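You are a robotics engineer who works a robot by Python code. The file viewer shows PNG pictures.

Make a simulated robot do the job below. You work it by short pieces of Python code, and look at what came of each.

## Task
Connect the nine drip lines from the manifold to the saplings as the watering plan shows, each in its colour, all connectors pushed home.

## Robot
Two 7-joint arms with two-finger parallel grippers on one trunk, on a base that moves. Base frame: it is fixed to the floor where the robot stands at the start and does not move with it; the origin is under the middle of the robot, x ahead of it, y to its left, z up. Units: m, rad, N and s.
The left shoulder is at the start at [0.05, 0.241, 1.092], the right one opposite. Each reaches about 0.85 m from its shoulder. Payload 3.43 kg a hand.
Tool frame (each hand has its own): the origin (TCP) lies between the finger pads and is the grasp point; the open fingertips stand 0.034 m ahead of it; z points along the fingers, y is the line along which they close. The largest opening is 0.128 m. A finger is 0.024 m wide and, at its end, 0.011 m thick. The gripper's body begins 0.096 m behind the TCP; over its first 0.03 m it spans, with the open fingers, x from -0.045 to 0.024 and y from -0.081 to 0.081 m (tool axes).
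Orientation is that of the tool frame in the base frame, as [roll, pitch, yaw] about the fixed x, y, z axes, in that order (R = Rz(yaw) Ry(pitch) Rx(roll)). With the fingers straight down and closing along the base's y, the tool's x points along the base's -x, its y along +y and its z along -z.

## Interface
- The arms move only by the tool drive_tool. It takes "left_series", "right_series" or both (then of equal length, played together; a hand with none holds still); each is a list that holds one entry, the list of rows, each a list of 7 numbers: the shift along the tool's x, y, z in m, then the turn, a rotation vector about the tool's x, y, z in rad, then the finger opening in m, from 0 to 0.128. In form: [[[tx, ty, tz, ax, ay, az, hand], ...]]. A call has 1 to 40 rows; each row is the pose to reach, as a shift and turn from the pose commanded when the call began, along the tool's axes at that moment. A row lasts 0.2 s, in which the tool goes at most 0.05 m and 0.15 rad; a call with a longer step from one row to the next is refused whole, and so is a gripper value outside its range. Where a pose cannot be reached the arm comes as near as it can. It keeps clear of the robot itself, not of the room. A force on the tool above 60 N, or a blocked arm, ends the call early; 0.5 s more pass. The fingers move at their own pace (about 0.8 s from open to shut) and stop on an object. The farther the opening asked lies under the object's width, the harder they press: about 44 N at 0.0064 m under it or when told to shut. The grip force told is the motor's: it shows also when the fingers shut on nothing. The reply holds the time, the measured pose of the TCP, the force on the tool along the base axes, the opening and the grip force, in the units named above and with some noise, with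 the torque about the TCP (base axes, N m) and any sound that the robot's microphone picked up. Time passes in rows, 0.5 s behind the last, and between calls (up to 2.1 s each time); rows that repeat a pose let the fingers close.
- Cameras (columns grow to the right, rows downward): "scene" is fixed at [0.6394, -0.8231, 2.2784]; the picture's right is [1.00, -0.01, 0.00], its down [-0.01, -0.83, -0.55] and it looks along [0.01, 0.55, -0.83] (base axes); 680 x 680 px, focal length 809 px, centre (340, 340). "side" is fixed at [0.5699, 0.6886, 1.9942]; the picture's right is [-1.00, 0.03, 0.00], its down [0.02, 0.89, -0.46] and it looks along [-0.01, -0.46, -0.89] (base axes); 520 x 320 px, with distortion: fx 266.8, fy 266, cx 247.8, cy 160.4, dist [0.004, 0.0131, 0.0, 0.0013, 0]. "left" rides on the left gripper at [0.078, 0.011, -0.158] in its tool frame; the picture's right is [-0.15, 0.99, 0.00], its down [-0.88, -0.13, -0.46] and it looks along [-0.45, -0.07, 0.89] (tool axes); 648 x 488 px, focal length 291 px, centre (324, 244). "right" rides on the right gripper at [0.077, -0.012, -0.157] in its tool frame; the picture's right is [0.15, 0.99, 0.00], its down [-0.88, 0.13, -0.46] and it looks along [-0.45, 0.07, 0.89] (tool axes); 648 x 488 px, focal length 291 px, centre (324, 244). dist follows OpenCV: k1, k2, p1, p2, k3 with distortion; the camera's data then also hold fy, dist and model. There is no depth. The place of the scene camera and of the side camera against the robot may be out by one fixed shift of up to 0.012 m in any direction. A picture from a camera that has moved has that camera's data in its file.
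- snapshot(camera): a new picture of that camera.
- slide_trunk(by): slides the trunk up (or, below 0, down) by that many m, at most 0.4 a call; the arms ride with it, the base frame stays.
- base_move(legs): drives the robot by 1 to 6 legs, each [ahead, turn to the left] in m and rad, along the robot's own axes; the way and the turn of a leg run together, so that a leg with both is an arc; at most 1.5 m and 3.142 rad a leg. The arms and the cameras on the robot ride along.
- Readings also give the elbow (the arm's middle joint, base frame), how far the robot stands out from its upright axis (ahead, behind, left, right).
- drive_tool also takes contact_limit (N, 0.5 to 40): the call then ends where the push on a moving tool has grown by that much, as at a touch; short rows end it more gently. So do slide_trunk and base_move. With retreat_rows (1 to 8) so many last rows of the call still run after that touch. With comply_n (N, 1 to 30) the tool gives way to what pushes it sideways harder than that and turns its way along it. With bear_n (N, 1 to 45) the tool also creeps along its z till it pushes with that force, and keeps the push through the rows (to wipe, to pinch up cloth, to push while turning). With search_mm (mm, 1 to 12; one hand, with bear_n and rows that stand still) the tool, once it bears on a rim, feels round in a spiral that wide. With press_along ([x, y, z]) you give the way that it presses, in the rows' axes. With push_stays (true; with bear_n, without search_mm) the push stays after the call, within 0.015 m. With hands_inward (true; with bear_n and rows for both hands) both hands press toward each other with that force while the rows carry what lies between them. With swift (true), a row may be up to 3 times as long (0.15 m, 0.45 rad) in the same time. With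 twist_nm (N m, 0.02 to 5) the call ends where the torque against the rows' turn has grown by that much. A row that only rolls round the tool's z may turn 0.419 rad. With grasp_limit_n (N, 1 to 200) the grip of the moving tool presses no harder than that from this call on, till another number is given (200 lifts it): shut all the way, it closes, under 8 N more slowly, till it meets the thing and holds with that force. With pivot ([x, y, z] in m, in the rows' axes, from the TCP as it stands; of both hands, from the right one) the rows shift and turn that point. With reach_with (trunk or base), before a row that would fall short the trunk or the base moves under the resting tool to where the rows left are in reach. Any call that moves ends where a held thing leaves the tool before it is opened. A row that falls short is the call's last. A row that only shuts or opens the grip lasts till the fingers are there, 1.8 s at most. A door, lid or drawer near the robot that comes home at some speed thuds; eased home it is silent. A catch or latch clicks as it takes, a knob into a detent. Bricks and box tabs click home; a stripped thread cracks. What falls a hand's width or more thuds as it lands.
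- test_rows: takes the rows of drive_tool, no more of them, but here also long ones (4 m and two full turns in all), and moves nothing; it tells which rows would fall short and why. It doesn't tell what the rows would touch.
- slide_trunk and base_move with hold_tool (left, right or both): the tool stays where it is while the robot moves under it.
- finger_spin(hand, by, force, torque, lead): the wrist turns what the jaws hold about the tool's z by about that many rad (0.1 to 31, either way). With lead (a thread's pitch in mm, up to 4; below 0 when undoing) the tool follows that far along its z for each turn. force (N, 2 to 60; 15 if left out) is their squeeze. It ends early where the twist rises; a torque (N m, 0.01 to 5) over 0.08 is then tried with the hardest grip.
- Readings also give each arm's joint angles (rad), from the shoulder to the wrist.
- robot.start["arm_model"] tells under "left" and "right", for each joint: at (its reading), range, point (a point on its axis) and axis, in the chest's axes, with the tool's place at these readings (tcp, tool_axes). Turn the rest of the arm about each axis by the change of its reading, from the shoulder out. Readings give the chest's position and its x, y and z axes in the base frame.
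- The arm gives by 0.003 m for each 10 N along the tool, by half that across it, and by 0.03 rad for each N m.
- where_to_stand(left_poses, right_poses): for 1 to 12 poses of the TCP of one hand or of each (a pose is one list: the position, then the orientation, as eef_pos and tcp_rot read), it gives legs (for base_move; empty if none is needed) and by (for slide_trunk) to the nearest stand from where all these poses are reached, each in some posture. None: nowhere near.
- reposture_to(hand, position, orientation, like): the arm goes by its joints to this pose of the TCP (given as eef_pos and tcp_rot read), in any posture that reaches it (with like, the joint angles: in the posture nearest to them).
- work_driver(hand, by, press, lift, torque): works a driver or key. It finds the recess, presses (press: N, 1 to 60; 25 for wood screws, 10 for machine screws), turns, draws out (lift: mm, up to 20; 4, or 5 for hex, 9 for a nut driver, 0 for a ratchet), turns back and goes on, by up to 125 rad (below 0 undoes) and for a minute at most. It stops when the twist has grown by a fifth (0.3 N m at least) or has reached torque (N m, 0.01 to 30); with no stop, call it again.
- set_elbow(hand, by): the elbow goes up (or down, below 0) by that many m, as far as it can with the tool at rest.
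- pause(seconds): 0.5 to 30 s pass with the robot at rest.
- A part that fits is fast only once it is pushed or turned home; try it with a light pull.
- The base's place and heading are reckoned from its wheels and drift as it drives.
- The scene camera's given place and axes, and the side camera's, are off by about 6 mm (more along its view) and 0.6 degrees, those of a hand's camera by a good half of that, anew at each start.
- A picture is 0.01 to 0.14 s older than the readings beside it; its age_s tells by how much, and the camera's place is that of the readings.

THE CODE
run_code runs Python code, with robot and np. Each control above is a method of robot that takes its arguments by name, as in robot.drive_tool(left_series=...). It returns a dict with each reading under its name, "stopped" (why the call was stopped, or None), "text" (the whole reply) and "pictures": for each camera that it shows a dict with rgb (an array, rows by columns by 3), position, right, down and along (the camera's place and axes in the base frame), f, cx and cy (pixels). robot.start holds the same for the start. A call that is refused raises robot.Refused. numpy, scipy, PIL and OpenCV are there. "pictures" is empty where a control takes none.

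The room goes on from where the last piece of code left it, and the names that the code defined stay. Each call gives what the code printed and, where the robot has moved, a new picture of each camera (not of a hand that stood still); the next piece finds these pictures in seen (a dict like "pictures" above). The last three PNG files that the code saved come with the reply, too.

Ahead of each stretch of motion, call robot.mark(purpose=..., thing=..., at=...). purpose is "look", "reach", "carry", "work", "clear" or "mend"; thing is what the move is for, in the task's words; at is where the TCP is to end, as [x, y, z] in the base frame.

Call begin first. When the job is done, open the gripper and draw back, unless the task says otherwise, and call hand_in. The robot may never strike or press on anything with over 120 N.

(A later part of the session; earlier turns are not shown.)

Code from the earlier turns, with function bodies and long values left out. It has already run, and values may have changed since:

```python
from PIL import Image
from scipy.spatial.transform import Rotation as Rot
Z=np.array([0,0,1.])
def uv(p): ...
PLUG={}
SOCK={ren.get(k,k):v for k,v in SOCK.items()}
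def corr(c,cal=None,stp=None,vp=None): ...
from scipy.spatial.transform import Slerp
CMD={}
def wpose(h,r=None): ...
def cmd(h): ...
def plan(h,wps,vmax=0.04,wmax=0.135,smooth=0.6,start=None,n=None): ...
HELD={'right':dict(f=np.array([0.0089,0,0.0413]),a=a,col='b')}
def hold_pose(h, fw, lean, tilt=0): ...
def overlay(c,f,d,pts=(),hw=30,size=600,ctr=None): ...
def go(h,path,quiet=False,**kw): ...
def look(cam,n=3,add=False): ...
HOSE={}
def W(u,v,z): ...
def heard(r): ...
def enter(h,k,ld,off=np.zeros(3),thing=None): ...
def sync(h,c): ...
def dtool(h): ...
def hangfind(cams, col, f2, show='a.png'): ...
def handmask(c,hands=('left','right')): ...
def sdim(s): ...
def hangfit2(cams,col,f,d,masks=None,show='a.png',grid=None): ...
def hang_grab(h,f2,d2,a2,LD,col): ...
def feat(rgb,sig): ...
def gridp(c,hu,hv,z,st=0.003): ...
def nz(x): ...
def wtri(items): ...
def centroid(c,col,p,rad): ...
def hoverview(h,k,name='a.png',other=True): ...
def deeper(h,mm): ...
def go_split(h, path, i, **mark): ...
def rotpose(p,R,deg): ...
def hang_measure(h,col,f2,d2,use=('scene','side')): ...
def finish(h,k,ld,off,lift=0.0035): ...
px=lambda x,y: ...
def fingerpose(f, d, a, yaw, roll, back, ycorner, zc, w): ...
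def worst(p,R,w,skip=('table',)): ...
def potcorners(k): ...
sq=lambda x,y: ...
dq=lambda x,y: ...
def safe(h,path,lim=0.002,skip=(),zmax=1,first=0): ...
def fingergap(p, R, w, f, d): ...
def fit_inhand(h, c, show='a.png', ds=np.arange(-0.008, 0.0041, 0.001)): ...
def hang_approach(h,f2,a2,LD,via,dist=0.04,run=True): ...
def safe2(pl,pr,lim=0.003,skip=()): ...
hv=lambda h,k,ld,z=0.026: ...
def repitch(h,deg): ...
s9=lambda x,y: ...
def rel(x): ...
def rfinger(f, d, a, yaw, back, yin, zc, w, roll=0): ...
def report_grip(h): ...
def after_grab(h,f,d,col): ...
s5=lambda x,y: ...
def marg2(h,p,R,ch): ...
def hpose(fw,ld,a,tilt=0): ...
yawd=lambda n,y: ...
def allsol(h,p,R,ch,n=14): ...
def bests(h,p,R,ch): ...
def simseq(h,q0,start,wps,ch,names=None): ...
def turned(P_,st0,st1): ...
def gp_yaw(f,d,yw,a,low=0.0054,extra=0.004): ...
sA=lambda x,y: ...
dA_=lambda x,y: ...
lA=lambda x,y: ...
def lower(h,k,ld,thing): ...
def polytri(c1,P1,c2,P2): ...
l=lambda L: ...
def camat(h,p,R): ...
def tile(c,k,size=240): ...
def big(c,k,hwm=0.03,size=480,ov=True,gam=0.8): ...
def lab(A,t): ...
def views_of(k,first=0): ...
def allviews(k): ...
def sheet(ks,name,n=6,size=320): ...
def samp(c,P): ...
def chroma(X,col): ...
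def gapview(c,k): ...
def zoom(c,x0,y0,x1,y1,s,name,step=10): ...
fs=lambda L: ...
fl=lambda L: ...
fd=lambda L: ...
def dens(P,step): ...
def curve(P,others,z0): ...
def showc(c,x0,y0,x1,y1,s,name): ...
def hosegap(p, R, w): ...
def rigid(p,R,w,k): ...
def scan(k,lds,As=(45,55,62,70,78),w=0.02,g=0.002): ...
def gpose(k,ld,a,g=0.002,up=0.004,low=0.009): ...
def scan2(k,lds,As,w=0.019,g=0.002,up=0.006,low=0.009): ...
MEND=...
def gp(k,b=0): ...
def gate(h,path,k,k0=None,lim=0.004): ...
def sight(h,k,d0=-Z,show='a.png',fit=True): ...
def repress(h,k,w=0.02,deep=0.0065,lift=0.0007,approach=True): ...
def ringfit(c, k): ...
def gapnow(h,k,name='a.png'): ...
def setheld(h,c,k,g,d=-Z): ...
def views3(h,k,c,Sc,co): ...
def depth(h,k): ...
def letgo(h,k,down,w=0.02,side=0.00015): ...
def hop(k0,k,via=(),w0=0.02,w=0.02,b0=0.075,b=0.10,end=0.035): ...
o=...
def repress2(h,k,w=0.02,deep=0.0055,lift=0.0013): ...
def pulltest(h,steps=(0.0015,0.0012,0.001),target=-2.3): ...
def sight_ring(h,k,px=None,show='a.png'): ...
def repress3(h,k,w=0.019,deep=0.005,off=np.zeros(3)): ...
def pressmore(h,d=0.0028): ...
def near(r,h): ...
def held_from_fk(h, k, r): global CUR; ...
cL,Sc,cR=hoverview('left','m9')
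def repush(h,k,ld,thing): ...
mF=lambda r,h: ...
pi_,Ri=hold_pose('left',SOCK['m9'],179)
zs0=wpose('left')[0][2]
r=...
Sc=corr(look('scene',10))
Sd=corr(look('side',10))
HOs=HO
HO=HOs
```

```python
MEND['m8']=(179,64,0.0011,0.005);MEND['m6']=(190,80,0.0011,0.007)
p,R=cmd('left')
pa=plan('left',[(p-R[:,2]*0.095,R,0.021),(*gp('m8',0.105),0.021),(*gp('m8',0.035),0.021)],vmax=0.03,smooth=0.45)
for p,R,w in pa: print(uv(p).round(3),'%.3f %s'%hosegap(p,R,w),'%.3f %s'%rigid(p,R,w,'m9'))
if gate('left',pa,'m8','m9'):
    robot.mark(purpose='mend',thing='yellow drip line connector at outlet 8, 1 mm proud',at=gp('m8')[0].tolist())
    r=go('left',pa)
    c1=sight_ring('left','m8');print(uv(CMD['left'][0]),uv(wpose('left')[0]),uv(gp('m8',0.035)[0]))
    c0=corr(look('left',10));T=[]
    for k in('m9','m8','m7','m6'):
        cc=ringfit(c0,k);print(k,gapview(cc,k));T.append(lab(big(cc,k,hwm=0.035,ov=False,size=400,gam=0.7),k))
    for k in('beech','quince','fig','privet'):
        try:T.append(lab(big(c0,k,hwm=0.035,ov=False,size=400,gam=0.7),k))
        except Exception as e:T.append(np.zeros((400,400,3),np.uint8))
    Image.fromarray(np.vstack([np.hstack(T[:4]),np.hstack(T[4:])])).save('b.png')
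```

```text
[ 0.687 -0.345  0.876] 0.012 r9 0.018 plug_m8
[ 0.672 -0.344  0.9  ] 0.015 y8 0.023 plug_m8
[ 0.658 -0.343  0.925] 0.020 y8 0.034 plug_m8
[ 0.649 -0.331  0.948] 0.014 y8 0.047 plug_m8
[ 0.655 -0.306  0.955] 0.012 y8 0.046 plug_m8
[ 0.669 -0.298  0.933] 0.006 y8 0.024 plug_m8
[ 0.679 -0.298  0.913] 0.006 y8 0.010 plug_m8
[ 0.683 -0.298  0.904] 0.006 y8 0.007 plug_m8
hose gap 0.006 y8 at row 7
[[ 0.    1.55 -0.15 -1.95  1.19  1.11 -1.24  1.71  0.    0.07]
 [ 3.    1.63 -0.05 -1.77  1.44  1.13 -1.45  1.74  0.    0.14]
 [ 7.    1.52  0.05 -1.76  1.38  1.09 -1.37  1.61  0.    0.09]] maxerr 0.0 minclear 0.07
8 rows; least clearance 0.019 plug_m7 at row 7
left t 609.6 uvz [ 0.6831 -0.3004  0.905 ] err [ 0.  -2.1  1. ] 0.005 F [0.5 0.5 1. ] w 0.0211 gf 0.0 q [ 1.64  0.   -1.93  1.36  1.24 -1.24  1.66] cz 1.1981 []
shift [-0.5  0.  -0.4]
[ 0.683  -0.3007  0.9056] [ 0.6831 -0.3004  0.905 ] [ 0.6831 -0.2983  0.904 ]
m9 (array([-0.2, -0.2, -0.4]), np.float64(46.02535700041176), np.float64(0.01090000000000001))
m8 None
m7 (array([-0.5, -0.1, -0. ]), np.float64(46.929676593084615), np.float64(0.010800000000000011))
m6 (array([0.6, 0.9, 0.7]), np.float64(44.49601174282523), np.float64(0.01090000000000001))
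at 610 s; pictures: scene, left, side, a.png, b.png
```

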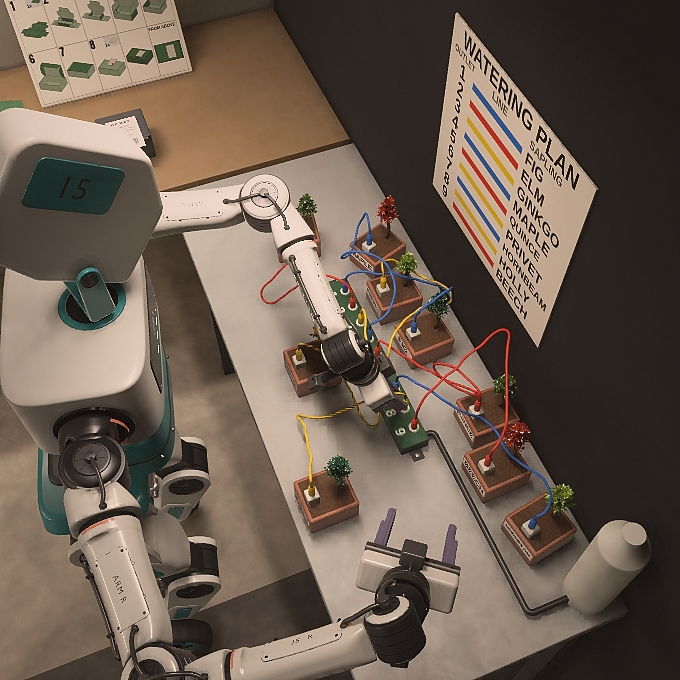

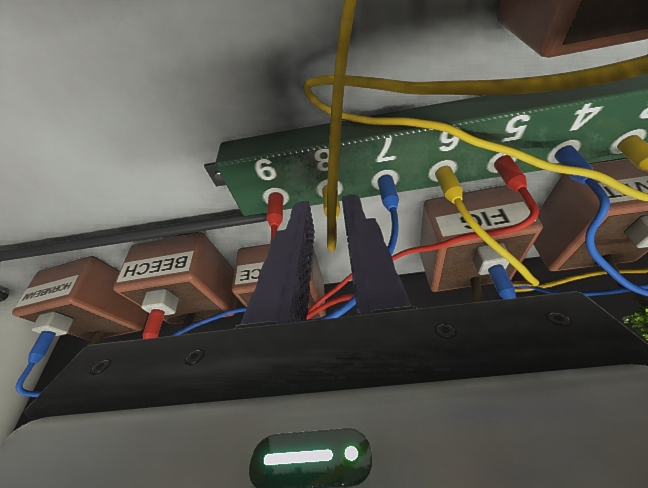

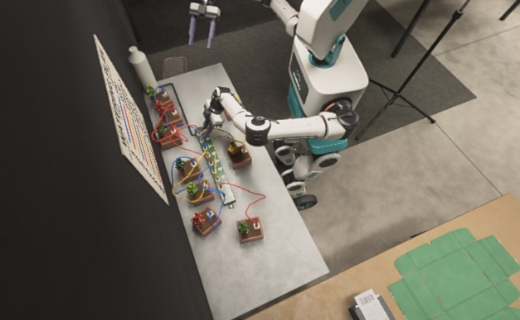

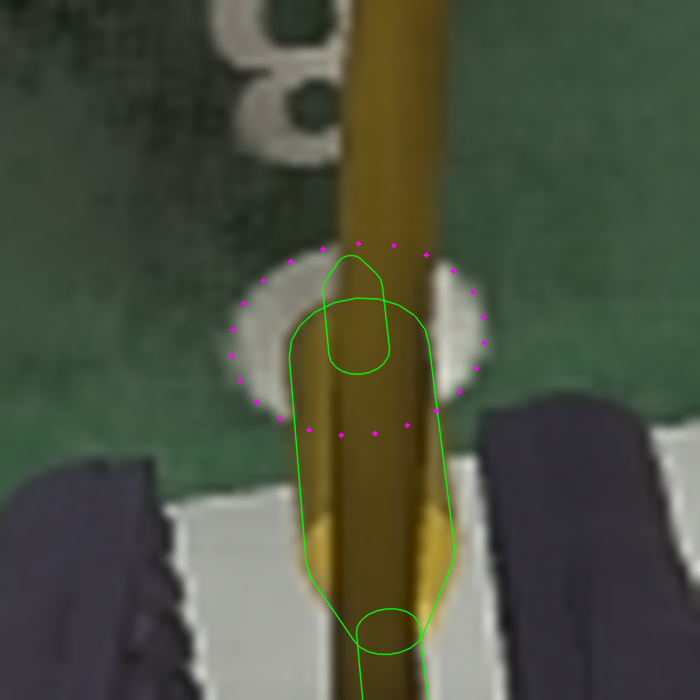

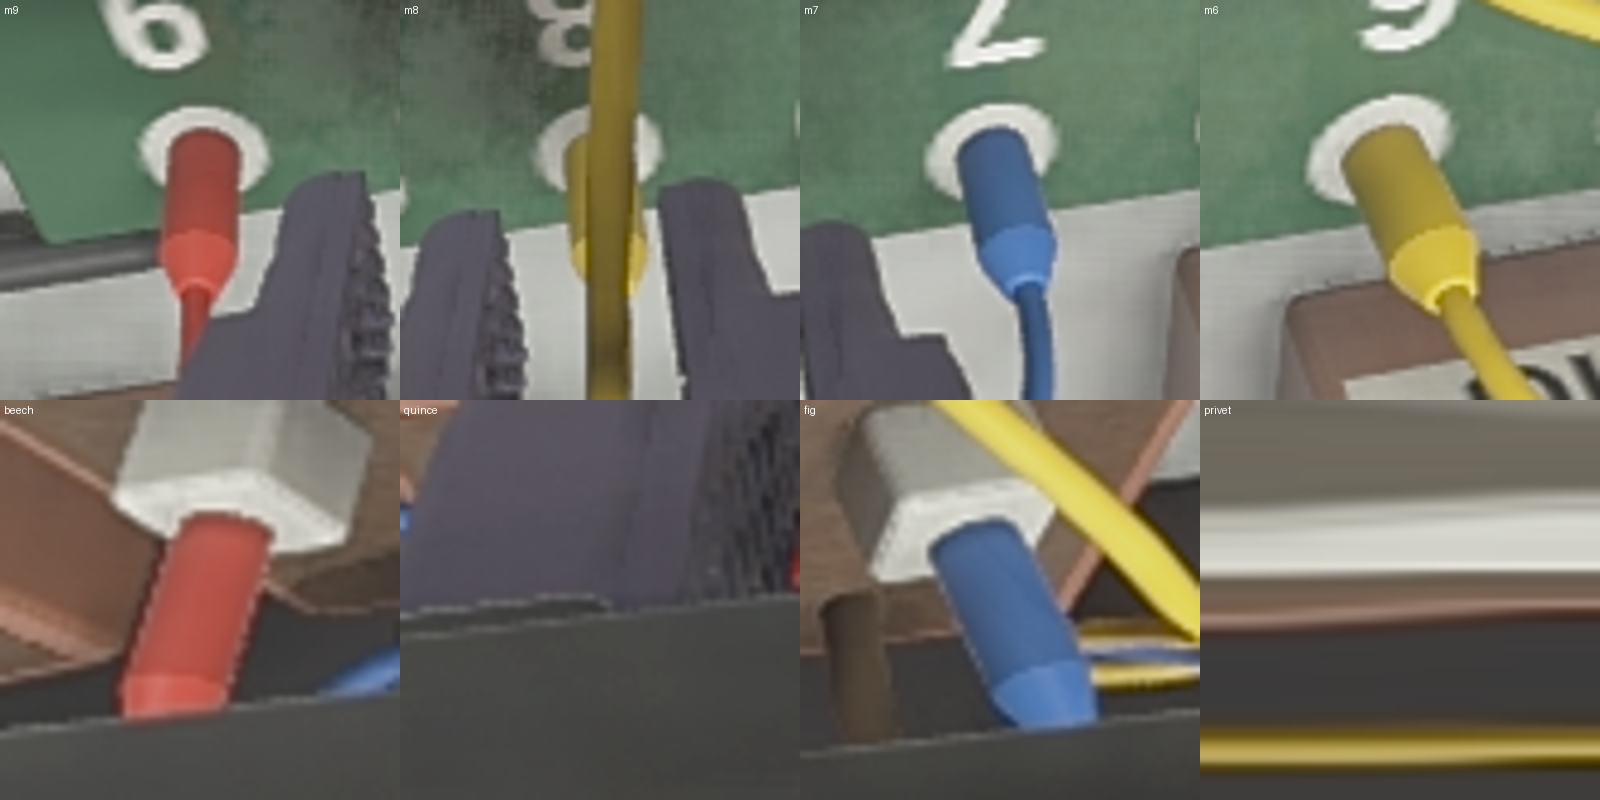

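```python
nm=lambda k:('outlet '+k[1]) if k[1:].isdigit() else 'the '+k
def verify(h,k,w=0.021,off=np.zeros(3),first=0.0017):
    g=MEND[k][2];p,R=gp(k);p=p+off;p0,R0=cmd(h);lat=(p-p0)-((p-p0)@R[:,2])*R[:,2]
    path=plan(h,[(p0+lat*0.9+(p-p0-lat)*0.3,R,w),(p,R,w)],vmax=0.013)
    if not gate(h,path,k): return 'gate'
    r=go(h,path+[(p,R,0)],contact_limit=8);z0=wpose(h)[0][2];GRIP[k]=wpose(h)
    if r['stopped'] or not 0.009<r[h+'_gripper_width']<0.013: return 'CHECK'
    robot.mark(purpose='work',thing='light pull on the connector at '+nm(k)+', then press it home',at=p.tolist())
    tot=0;state='unsure'
    for s in(first,0.001,0.001,0.001,0.001):
        p,R=cmd(h);F=np.array(CUR.get(h+'_mean force',CUR[h+'_contact_force']));r=go(h,[(p+Z*s+F*[1,1,0]*0.00015,R,0)]*3,quiet=True);tot+=s;F=mF(r,h);dz=wpose(h)[0][2]-z0
        print('pulled %.1f rose %.1f'%(tot*1000,dz*1000),F.round(1),heard(r))
        if F[2]<-1.8: state='holds';break
        if dz>0.0016: state='free';break
    if state!='holds': return state
    p,R=cmd(h);D=tot+g+0.0065;zs=list(-np.linspace(0,D,int(np.ceil(D/0.003))+1)[1:])+[-D]*2
    r=go(h,[(p+Z*z,R,0) for z in zs],contact_limit=30);F=mF(r,h);print('press',F.round(1),'sank %.1f'%((z0-wpose(h)[0][2])*1000))
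    if F[2]<11: F,s_=pressmore(h)
    if F[2]>=10 and letgo(h,k,-0.0045,w=w): return 'done'
    return 'pressed?'
GRIP={}
st=verify('left','m8');print(st);c=gapnow('left','m8')
```

```text
hose gap 0.004 y8 at row 0
[[ 0.    1.61  0.01 -1.9   1.36  1.21 -1.27  1.65  0.    0.1 ]
 [ 2.    1.52  0.02 -1.85  1.31  1.12 -1.28  1.61  0.    0.08]
 [ 4.    1.46  0.02 -1.8   1.28  1.06 -1.29  1.58  0.    0.07]] maxerr 0.0 minclear 0.069
5 rows; least clearance 0.016 plug_m9 at row 3
left t 612.1 uvz [ 0.6978 -0.2991  0.8706] err [-0.7 -0.5 -1.9] 0.009 F [ 0.1 -2.3 -0.5] w 0.0112 gf 43.8 q [ 1.58 -0.01 -1.98  1.29  1.2  -1.17  1.65] cz 1.1999 []
pulled 1.7 rose 0.0 [-0.3 -2.5 -2. ] []
left t 614.2 uvz [ 0.6977 -0.2993  0.8691] err [-0.8 -0.4  4.2] 0.015 F [-2.2 -1.  12.6] w 0.0112 gf 44.7 q [ 1.57 -0.02 -1.98  1.29  1.18 -1.17  1.66] cz 1.2005 []
press [-1.9 -0.1 12.6] sank 1.5
left t 615.2 uvz [ 0.6978 -0.297   0.8669] err [-0.3  2.  -2.5] 0.007 F [-0.8 -0.8  0. ] w 0.0213 gf 0.1 q [ 1.57 -0.01 -1.98  1.28  1.19 -1.17  1.65] cz 1.1985 []
done
gap None
at 615 s; pictures: scene, left, side, a.png
```

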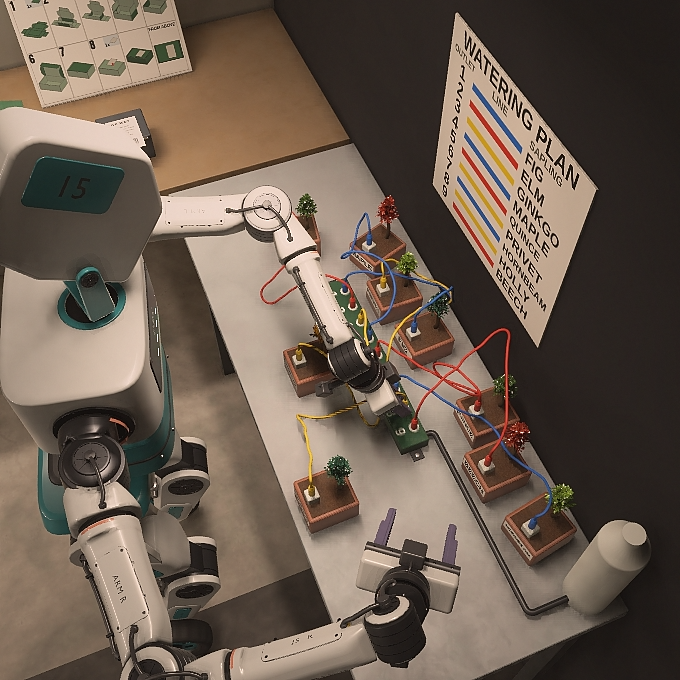

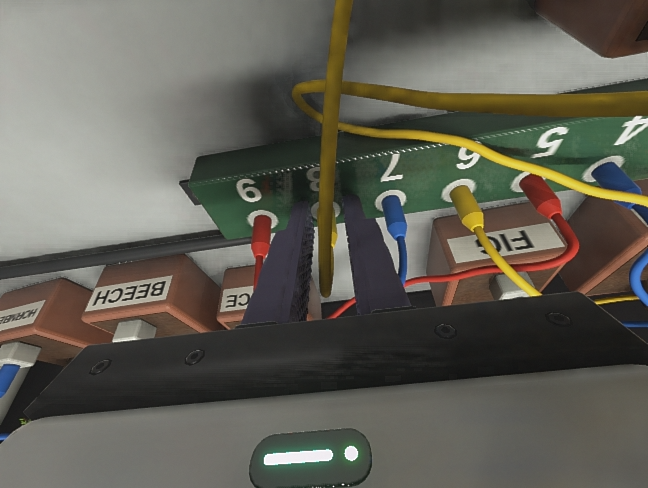

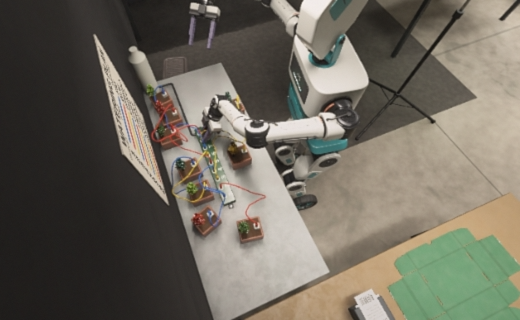

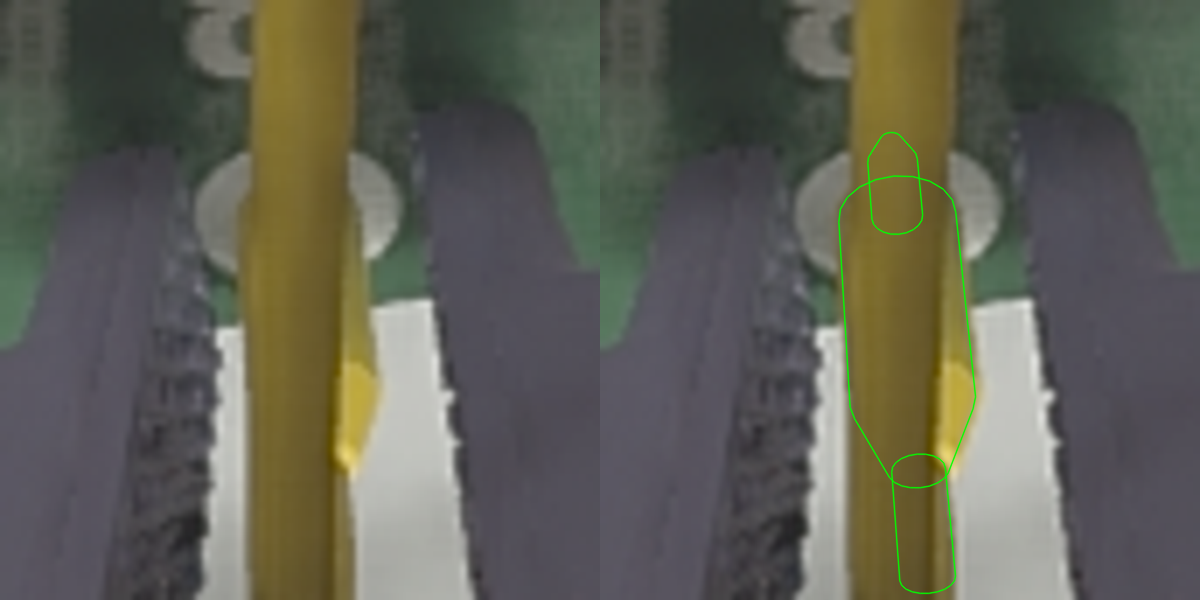

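```python
p,R=cmd('left');scan2('m6',(184,190,196),(78,80,83),up=0.007,g=0.001)
pe,Re=gp('m6',0.10);Rm=Slerp([0,1],Rot.from_matrix([R,Re]))(0.6).as_matrix()
pa=plan('left',[(p-R[:,2]*0.10,R,0.021),(W(0.675,-0.255,0.985),Rm,0.02),(pe,Re,0.02),(*gp('m6',0.045),0.02)],vmax=0.03,smooth=0.45)
for p,R,w in pa: print(uv(p).round(3),'%.3f %s'%hosegap(p,R,w),'%.3f %s'%rigid(p,R,w,'m8'))
if gate('left',pa,'m6','m8',lim=0.008):
    robot.mark(purpose='mend',thing='yellow drip line connector at outlet 6, 1 mm proud',at=gp('m6')[0].tolist())
    r=go('left',pa)
    c1=sight_ring('left','m6');print(uv(CMD['left'][0]),uv(wpose('left')[0]),uv(gp('m6',0.045)[0]))
```

```text
m6 184  | 78:   3 y6  15 tree_gink | 80:   2 y6  15 plug_m7 | 83:   1 y6  16 plug_m5
m6 190  | 78:   4 y6   8 tree_gink | 80:   3 y6  13 tree_gink | 83:   2 y6  16 plug_m5
m6 196  | 78:   4 y6   3 tree_gink | 80:   4 y6   7 tree_gink | 83:   2 y6  14 tree_gink
[ 0.693 -0.299  0.88 ] 0.006 y8 0.017 plug_m9
[ 0.681 -0.299  0.905] 0.006 y8 0.020 plug_m7
[ 0.669 -0.298  0.93 ] 0.006 y8 0.029 plug_m7
[ 0.661 -0.292  0.955] 0.013 y8 0.046 plug_m7
[ 0.666 -0.273  0.973] 0.028 y8 0.054 plug_m7
[ 0.676 -0.249  0.979] 0.043 y8 0.055 plug_m7
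[ 0.686 -0.225  0.972] 0.046 y6 0.045 plug_m6
[ 0.693 -0.212  0.949] 0.023 y6 0.023 plug_m6
[ 0.697 -0.21   0.928] 0.007 y6 0.006 plug_m6
[ 0.699 -0.21   0.919] 0.003 y6 0.003 plug_m6
hose gap 0.003 y6 at row 9
[[ 0.    1.56  0.   -1.92  1.31  1.17 -1.23  1.64  0.    0.09]
 [ 4.    1.67  0.13 -1.71  1.48  1.32 -1.46  1.63  0.    0.15]
 [ 9.    1.55  0.26 -1.7   1.36  1.4  -1.42  1.49  0.    0.11]] maxerr 0.0 minclear 0.085
10 rows; least clearance 0.017 plug_m9 at row 0
left t 617.6 uvz [ 0.6984 -0.2102  0.9166] err [-0.3 -0.5 -2. ] 0.003 F [-0.1 -0.3 -0.3] w 0.0202 gf 0.0 q [ 1.65  0.25 -1.84  1.36  1.52 -1.33  1.5 ] cz 1.1973 []
shift [0.1 0.1 0. ]
[ 0.6982 -0.2089  0.916 ] [ 0.6984 -0.2102  0.9166] [ 0.6987 -0.2097  0.9186]
at 618 s; pictures: scene, left, side, a.png
```

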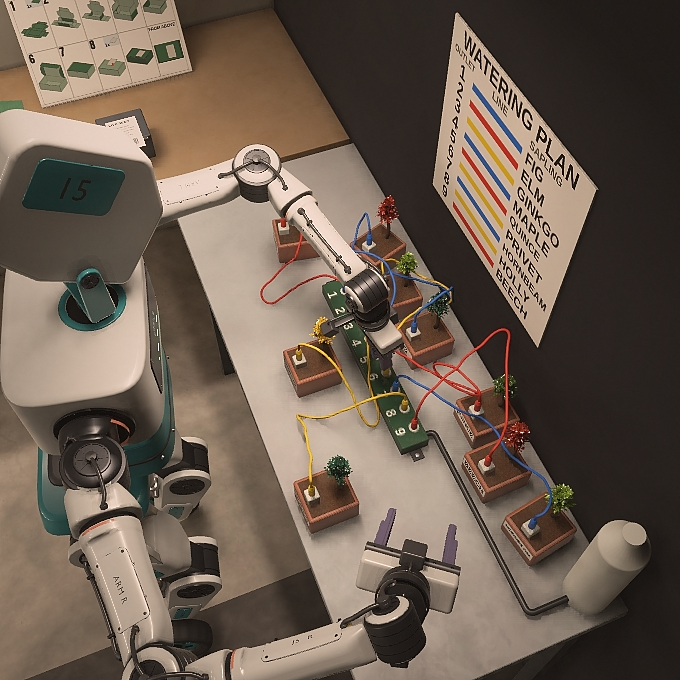

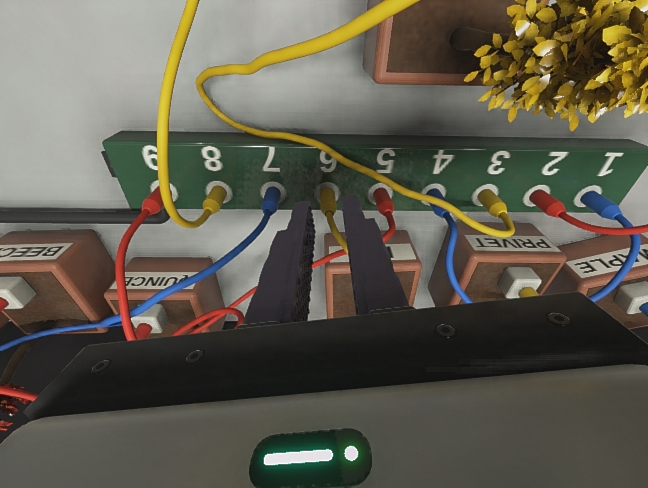

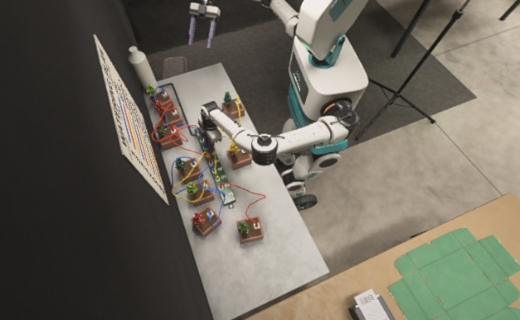

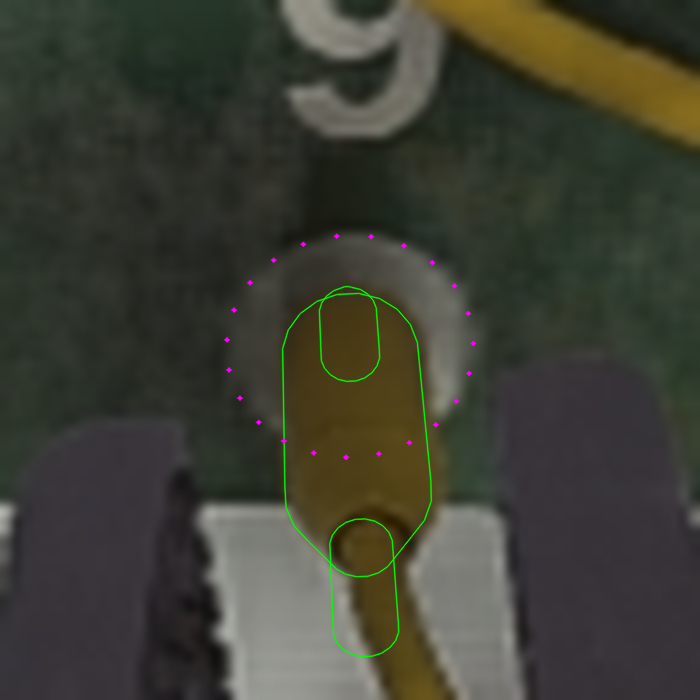

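```python
st=verify('left','m6',w=0.02,first=0.0015);print(st);c=gapnow('left','m6')
scan2('m5',(188,192,196,200),(76,79,82),up=0.007,g=0.0)
```

```text
hose gap 0.003 y6 at row 4
[[ 0.    1.62  0.25 -1.82  1.35  1.49 -1.34  1.5   0.    0.1 ]
 [ 2.    1.55  0.24 -1.79  1.31  1.43 -1.33  1.48  0.    0.08]
 [ 4.    1.5   0.24 -1.75  1.29  1.38 -1.34  1.47  0.    0.07]] maxerr 0.0 minclear 0.07
5 rows; least clearance 0.012 tree_ginkgo at row 2
left t 620.4 uvz [ 0.7078 -0.2092  0.8749] err [ 1.4 -0.9  0.6] 0.004 F [ 0.  -1.1  1.2] w 0.0117 gf 44.3 q [ 1.56  0.22 -1.87  1.29  1.46 -1.26  1.48] cz 1.203 []
pulled 1.5 rose 0.0 [ 0.2 -1.8 -2.5] []
left t 622.5 uvz [ 0.706  -0.2078  0.8736] err [-0.4  0.7  6.9] 0.005 F [-3.2 -0.6 11.3] w 0.0117 gf 44.2 q [ 1.55  0.22 -1.87  1.29  1.45 -1.25  1.48] cz 1.2027 []
press [-3.1 -0.5 10.3] sank 1.3
left t 623.3 uvz [ 0.7061 -0.2079  0.8736] err [-0.4  0.6  9.7] 0.005 F [-5.5 -0.1 15.1] w 0.0117 gf 43.9 q [ 1.55  0.22 -1.86  1.28  1.45 -1.26  1.48] cz 1.2029 []
[-6.2  0.4 15.6] sank 0.0
left t 624.3 uvz [ 0.7054 -0.2078  0.8701] err [-0.2  0.6  1.7] 0.007 F [-0.1  0.3  0.4] w 0.0195 gf 0.1 q [ 1.55  0.22 -1.87  1.29  1.45 -1.25  1.48] cz 1.2024 []
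done
gap None
m5 188  | 76:  -7 y3   8 tree_gink | 79:  -7 y3   8 tree_gink | 82:  -6 y3  10 tree_gink
m5 192  | 76:  -8 y3   8 tree_gink | 79:  -7 y3  14 tree_gink | 82:  -6 y3  15 tree_gink
m5 196  | 76:  -7 y3   4 tree_gink | 79:  -7 y3  12 tree_gink | 82:  -7 y3  14 plug_m6
m5 200  | 76:  -7 y3   0 tree_gink | 79:  -7 y3   8 tree_gink | 82:  -7 y3  13 plug_m6
at 624 s; pictures: scene, left, side, a.png
```

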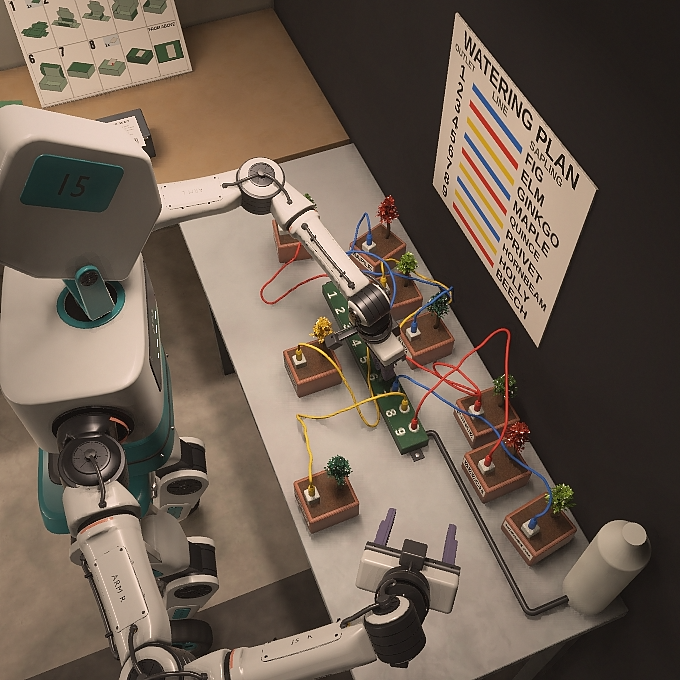

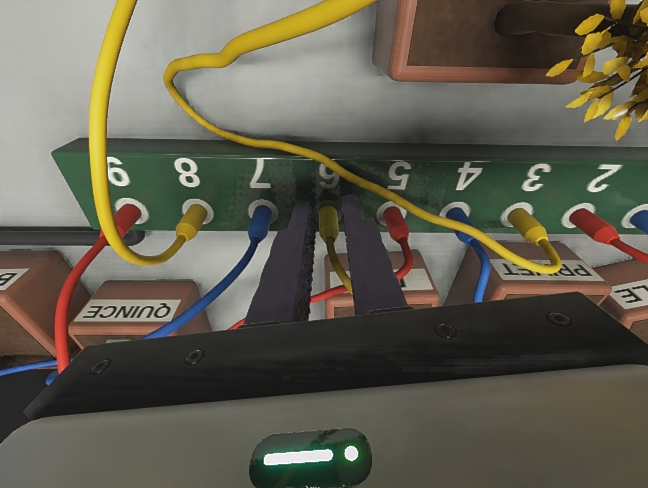

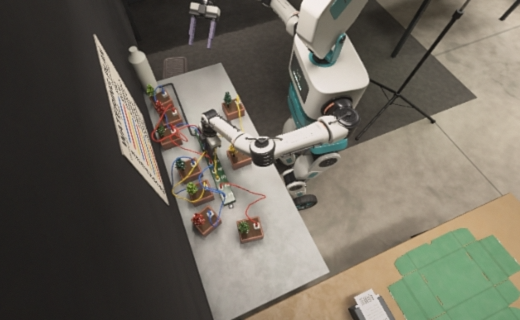

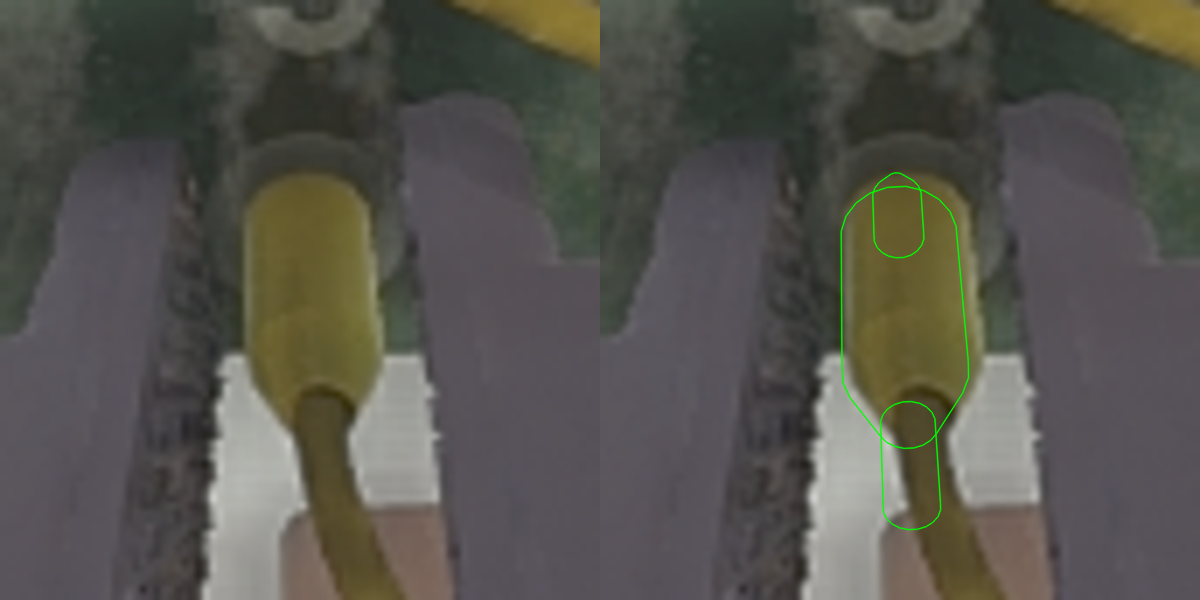

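```python
MEND['m5']=(193,81,0.0002,0.008)
p,R=cmd('left')
pa=plan('left',[(p-R[:,2]*0.085,R,0.02),(*gp('m5',0.09),0.019),(*gp('m5',0.045),0.019)],vmax=0.028,smooth=0.4)
for p,R,w in pa: print(uv(p).round(3),'%.3f %s'%hosegap(p,R,w),'%.3f %s'%rigid(p,R,w,'m6'))
if gate('left',pa,'m5','m6',lim=0.008):
    robot.mark(purpose='mend',thing='red drip line connector at outlet 5, check that it holds',at=gp('m5')[0].tolist())
    r=go('left',pa)
    c1=sight_ring('left','m5');print(uv(CMD['left'][0]),uv(wpose('left')[0]),uv(gp('m5',0.045)[0]))
```

```text
[ 0.703 -0.209  0.88 ] 0.004 y6 0.011 tree_ginkgo
[ 0.699 -0.21   0.907] 0.005 y6 0.014 tree_ginkgo
[ 0.694 -0.208  0.933] 0.012 y6 0.022 plug_m5
[ 0.692 -0.193  0.954] 0.025 y6 0.028 plug_m5
[ 0.695 -0.169  0.949] 0.016 y6 0.021 plug_m5
[ 0.699 -0.165  0.928] 0.007 r5 0.005 plug_m5
[ 0.7   -0.164  0.919] 0.001 r5 0.003 plug_m5
hose gap 0.001 r5 at row 6
[[ 0.    1.54  0.23 -1.83  1.31  1.44 -1.29  1.49  0.    0.08]
 [ 3.    1.64  0.32 -1.72  1.44  1.48 -1.44  1.52  0.    0.14]
 [ 6.    1.56  0.39 -1.72  1.46  1.42 -1.41  1.51  0.    0.11]] maxerr 0.0 minclear 0.078
7 rows; least clearance 0.011 tree_ginkgo at row 0
left t 625.9 uvz [ 0.7009 -0.1631  0.9201] err [0.8 1.2 1.4] 0.004 F [ 0.6 -0.9  1.3] w 0.0194 gf 0.5 q [ 1.63  0.38 -1.83  1.46  1.5  -1.33  1.52] cz 1.2048 []
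shift [ 2.  -0.7  1. ]
[ 0.7024 -0.164   0.9212] [ 0.7009 -0.1631  0.9201] [ 0.7001 -0.1642  0.9187]
at 626 s; pictures: scene, left, side, a.png
```

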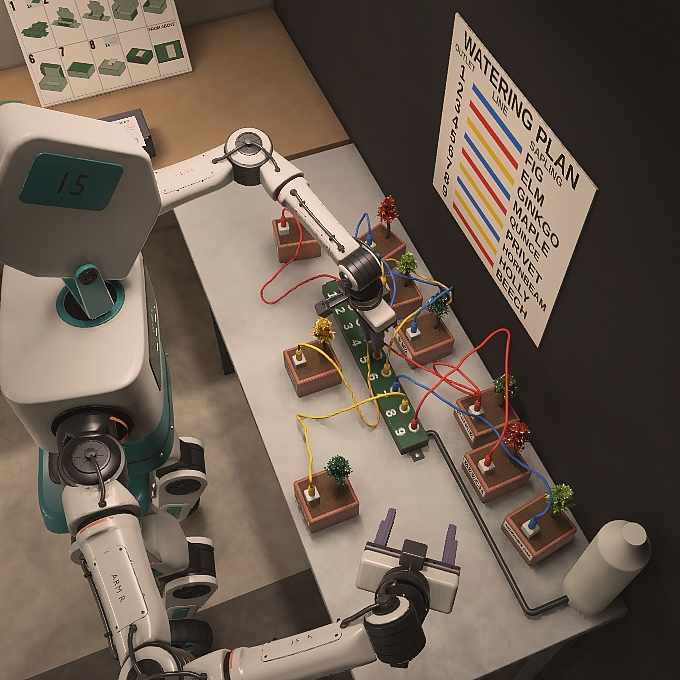

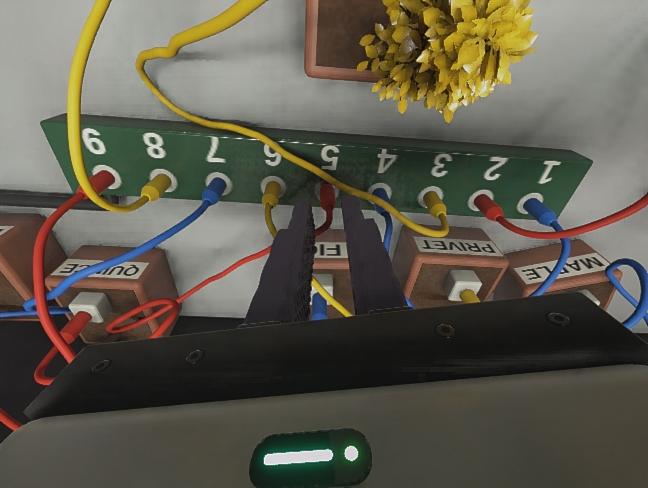

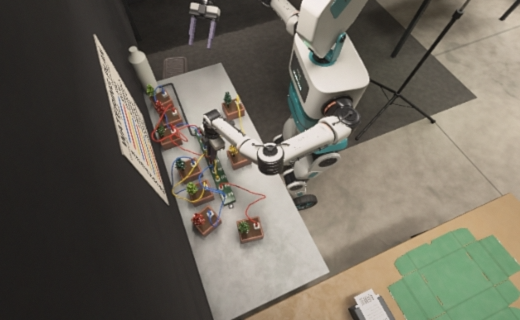

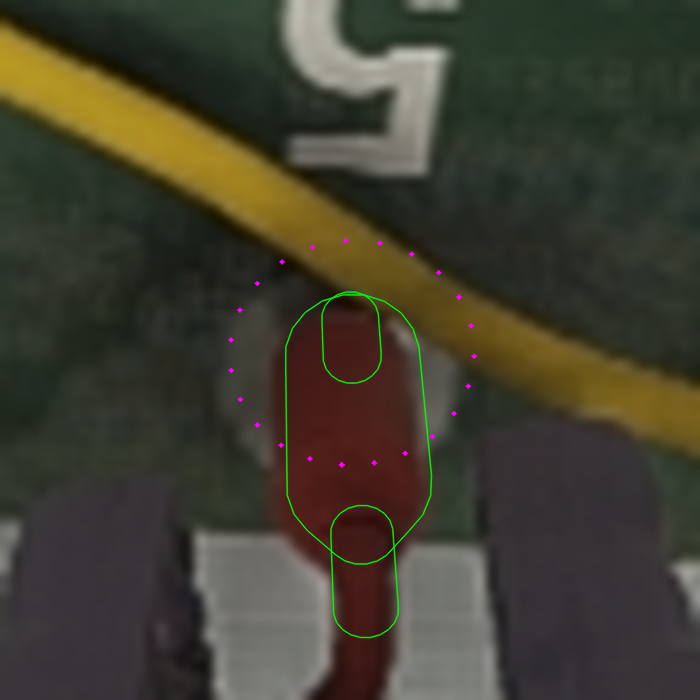

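```python
c1=sight_ring('left','m6',show='b.png');print(uv(CMD['left'][0]),uv(wpose('left')[0]))
Image.fromarray(overlay(c1,SOCK['m5'],-Z,[SOCK['m5']],hw=36,size=600)).save('b.png')
if np.linalg.norm(CMD['left'][0]-wpose('left')[0])<0.003:
    st=verify('left','m5',w=0.019,first=0.0015);print(st)
c=gapnow('left','m5')
```

```text
shift [-0.1  0.5 -0.1]
[ 0.7002 -0.1629  0.9201] [ 0.7009 -0.1631  0.9201]
hose gap -0.006 y3 at row 2
[[ 0.    1.61  0.39 -1.81  1.46  1.47 -1.34  1.52  0.    0.1 ]
 [ 2.    1.53  0.38 -1.78  1.42  1.41 -1.33  1.5   0.    0.08]
 [ 4.    1.48  0.37 -1.75  1.39  1.36 -1.33  1.49  0.    0.07]] maxerr 0.0 minclear 0.07
5 rows; least clearance 0.016 plug_m6 at row 4
left t 628.9 uvz [ 0.7064 -0.1622  0.8735] err [-0.6  0.5 -0.8] 0.003 F [ 0.2 -0.2  0.8] w 0.0113 gf 44.1 q [ 1.54  0.36 -1.85  1.39  1.44 -1.26  1.5 ] cz 1.2047 []
pulled 1.5 rose 0.0 [ 0.1 -2.  -1.9] []
left t 630.8 uvz [ 0.7064 -0.1624  0.873 ] err [-0.6  0.3  5.4] 0.003 F [-3.4  0.1 13.7] w 0.0113 gf 44.6 q [ 1.54  0.36 -1.85  1.39  1.43 -1.26  1.5 ] cz 1.2058 []
press [-3.  -0.2 12.8] sank 0.5
left t 632.1 uvz [ 0.7048 -0.1617  0.8707] err [-1.8  1.  -1.4] 0.005 F [0.5 1.  1.3] w 0.0195 gf 0.1 q [ 1.56  0.36 -1.88  1.4   1.45 -1.25  1.51] cz 1.204 []
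done
gap None
at 632 s; pictures: scene, left, side, b.png, a.png
```

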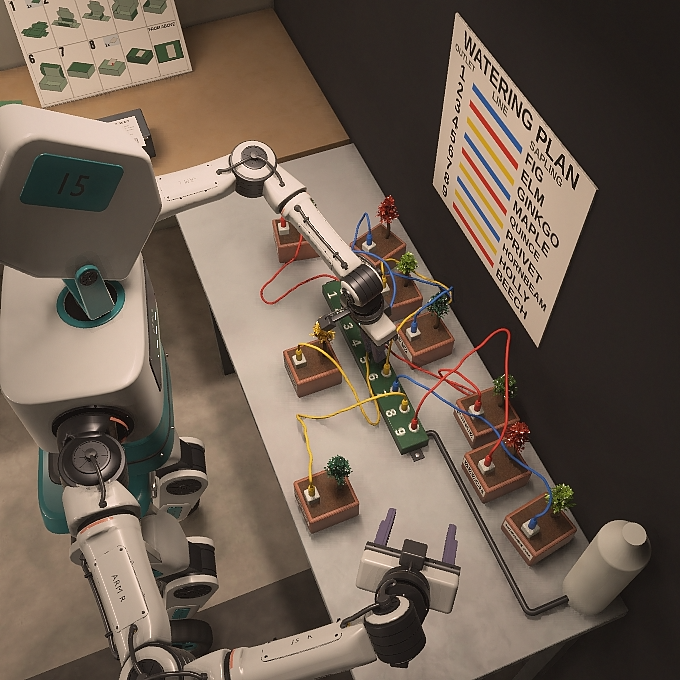

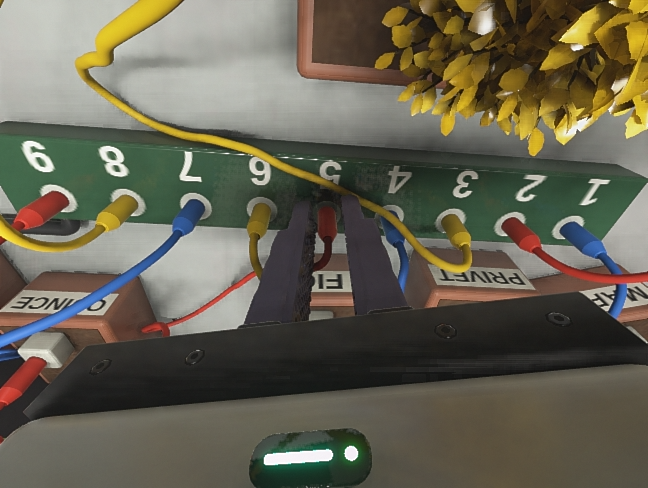

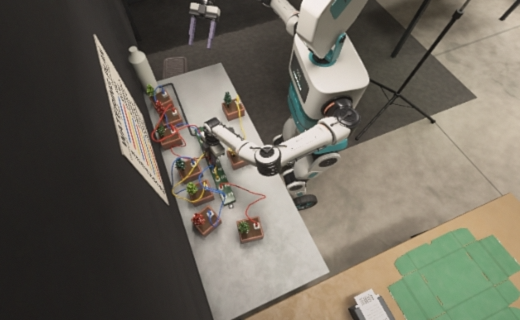

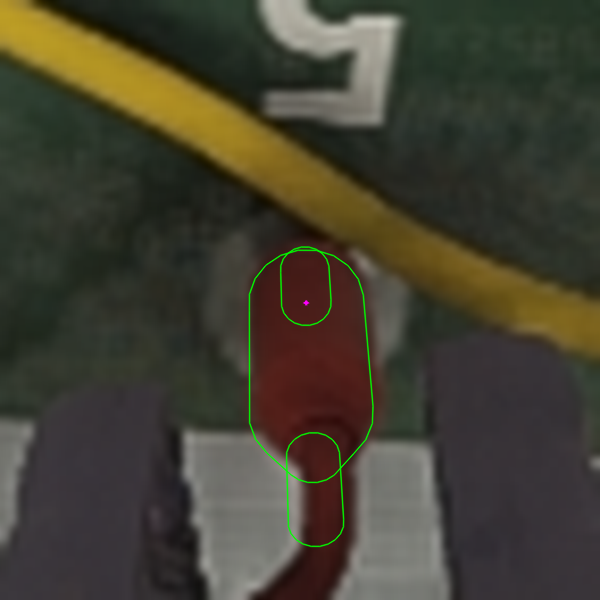

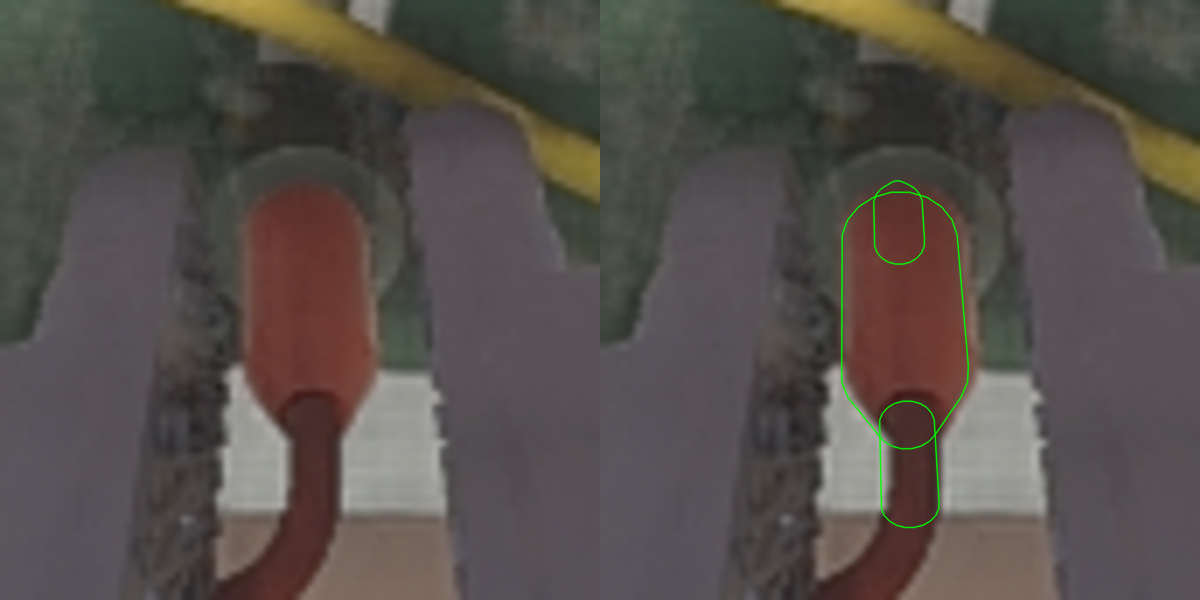

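```python
MEND['m4']=(88,72,0.0002,0.008)
p,R=cmd('left');pe,Re=gp('m4',0.095);Rm=Slerp([0,1],Rot.from_matrix([R,Re]))(0.5).as_matrix()
pa=plan('left',[(p-R[:,2]*0.09,R,0.019),(W(0.705,-0.12,0.975),Rm,0.019),(pe,Re,0.019),(*gp('m4',0.045),0.019)],vmax=0.03,smooth=0.45)
for p,R,w in pa: print(uv(p).round(3),'%.3f %s'%hosegap(p,R,w),'%.3f %s'%rigid(p,R,w,'m5'))
if gate('left',pa,'m4','m5',lim=0.008):
    robot.mark(purpose='mend',thing='blue drip line connector at outlet 4, check that it holds',at=gp('m4')[0].tolist())
    r=go('left',pa)
    c1=sight_ring('left','m4');print(uv(CMD['left'][0]),uv(wpose('left')[0]),uv(gp('m4',0.045)[0]))
```

```text
[ 0.705 -0.163  0.885] -0.007 y3 0.017 plug_m6
[ 0.7   -0.164  0.914] 0.002 r5 0.019 plug_m6
[ 0.696 -0.165  0.944] 0.013 y6 0.027 plug_m6
[ 0.694 -0.16   0.962] 0.028 y6 0.041 plug_m4
[ 0.696 -0.153  0.965] 0.031 y6 0.040 plug_m4
[ 0.698 -0.147  0.967] 0.035 y6 0.039 plug_m4
[ 0.7   -0.14   0.969] 0.039 y6 0.038 plug_m4
[ 0.701 -0.134  0.971] 0.043 y6 0.038 plug_m4
[ 0.703 -0.127  0.973] 0.045 b4 0.040 plug_m4
[ 0.705 -0.12   0.974] 0.046 b4 0.041 plug_m4
[ 0.707 -0.113  0.974] 0.045 b4 0.041 plug_m4
[ 0.708 -0.107  0.972] 0.043 b4 0.041 plug_m4
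[ 0.71  -0.1    0.971] 0.042 b4 0.042 plug_m4
[ 0.712 -0.093  0.969] 0.042 b4 0.041 plug_m3
[ 0.713 -0.086  0.968] 0.041 b4 0.038 plug_m3
[ 0.715 -0.079  0.966] 0.041 b4 0.036 plug_m3
[ 0.716 -0.078  0.95 ] 0.026 y3 0.021 plug_m3
[ 0.716 -0.085  0.927] 0.006 b4 0.010 plug_m4
[ 0.716 -0.088  0.918] 0.003 b4 0.005 plug_m4
hose gap -0.007 y3 at row 0
[[ 0.    1.56  0.37 -1.83  1.42  1.44 -1.29  1.51  0.    0.08]
 [ 9.    1.6   0.68 -1.61  1.65  1.51 -1.32  0.5   0.    0.16]
 [18.    1.38  0.75 -1.48  1.46  1.64 -1.28 -0.73  0.    0.15]] maxerr 0.0 minclear 0.079
19 rows; least clearance 0.011 plug_m3 at row 17
left t 636.4 uvz [ 0.7156 -0.0911  0.9172] err [-0.2 -3.1 -0.4] 0.006 F [0.4 0.3 0. ] w 0.0194 gf 0.0 q [ 1.52  0.74 -1.67  1.45  1.76 -1.2  -0.75] cz 1.2006 []
shift [ 0.8  0.6 -0.5]
[ 0.7158 -0.0896  0.9176] [ 0.7156 -0.0911  0.9172] [ 0.7158 -0.088   0.9176]
at 636 s; pictures: scene, left, side, a.png
```

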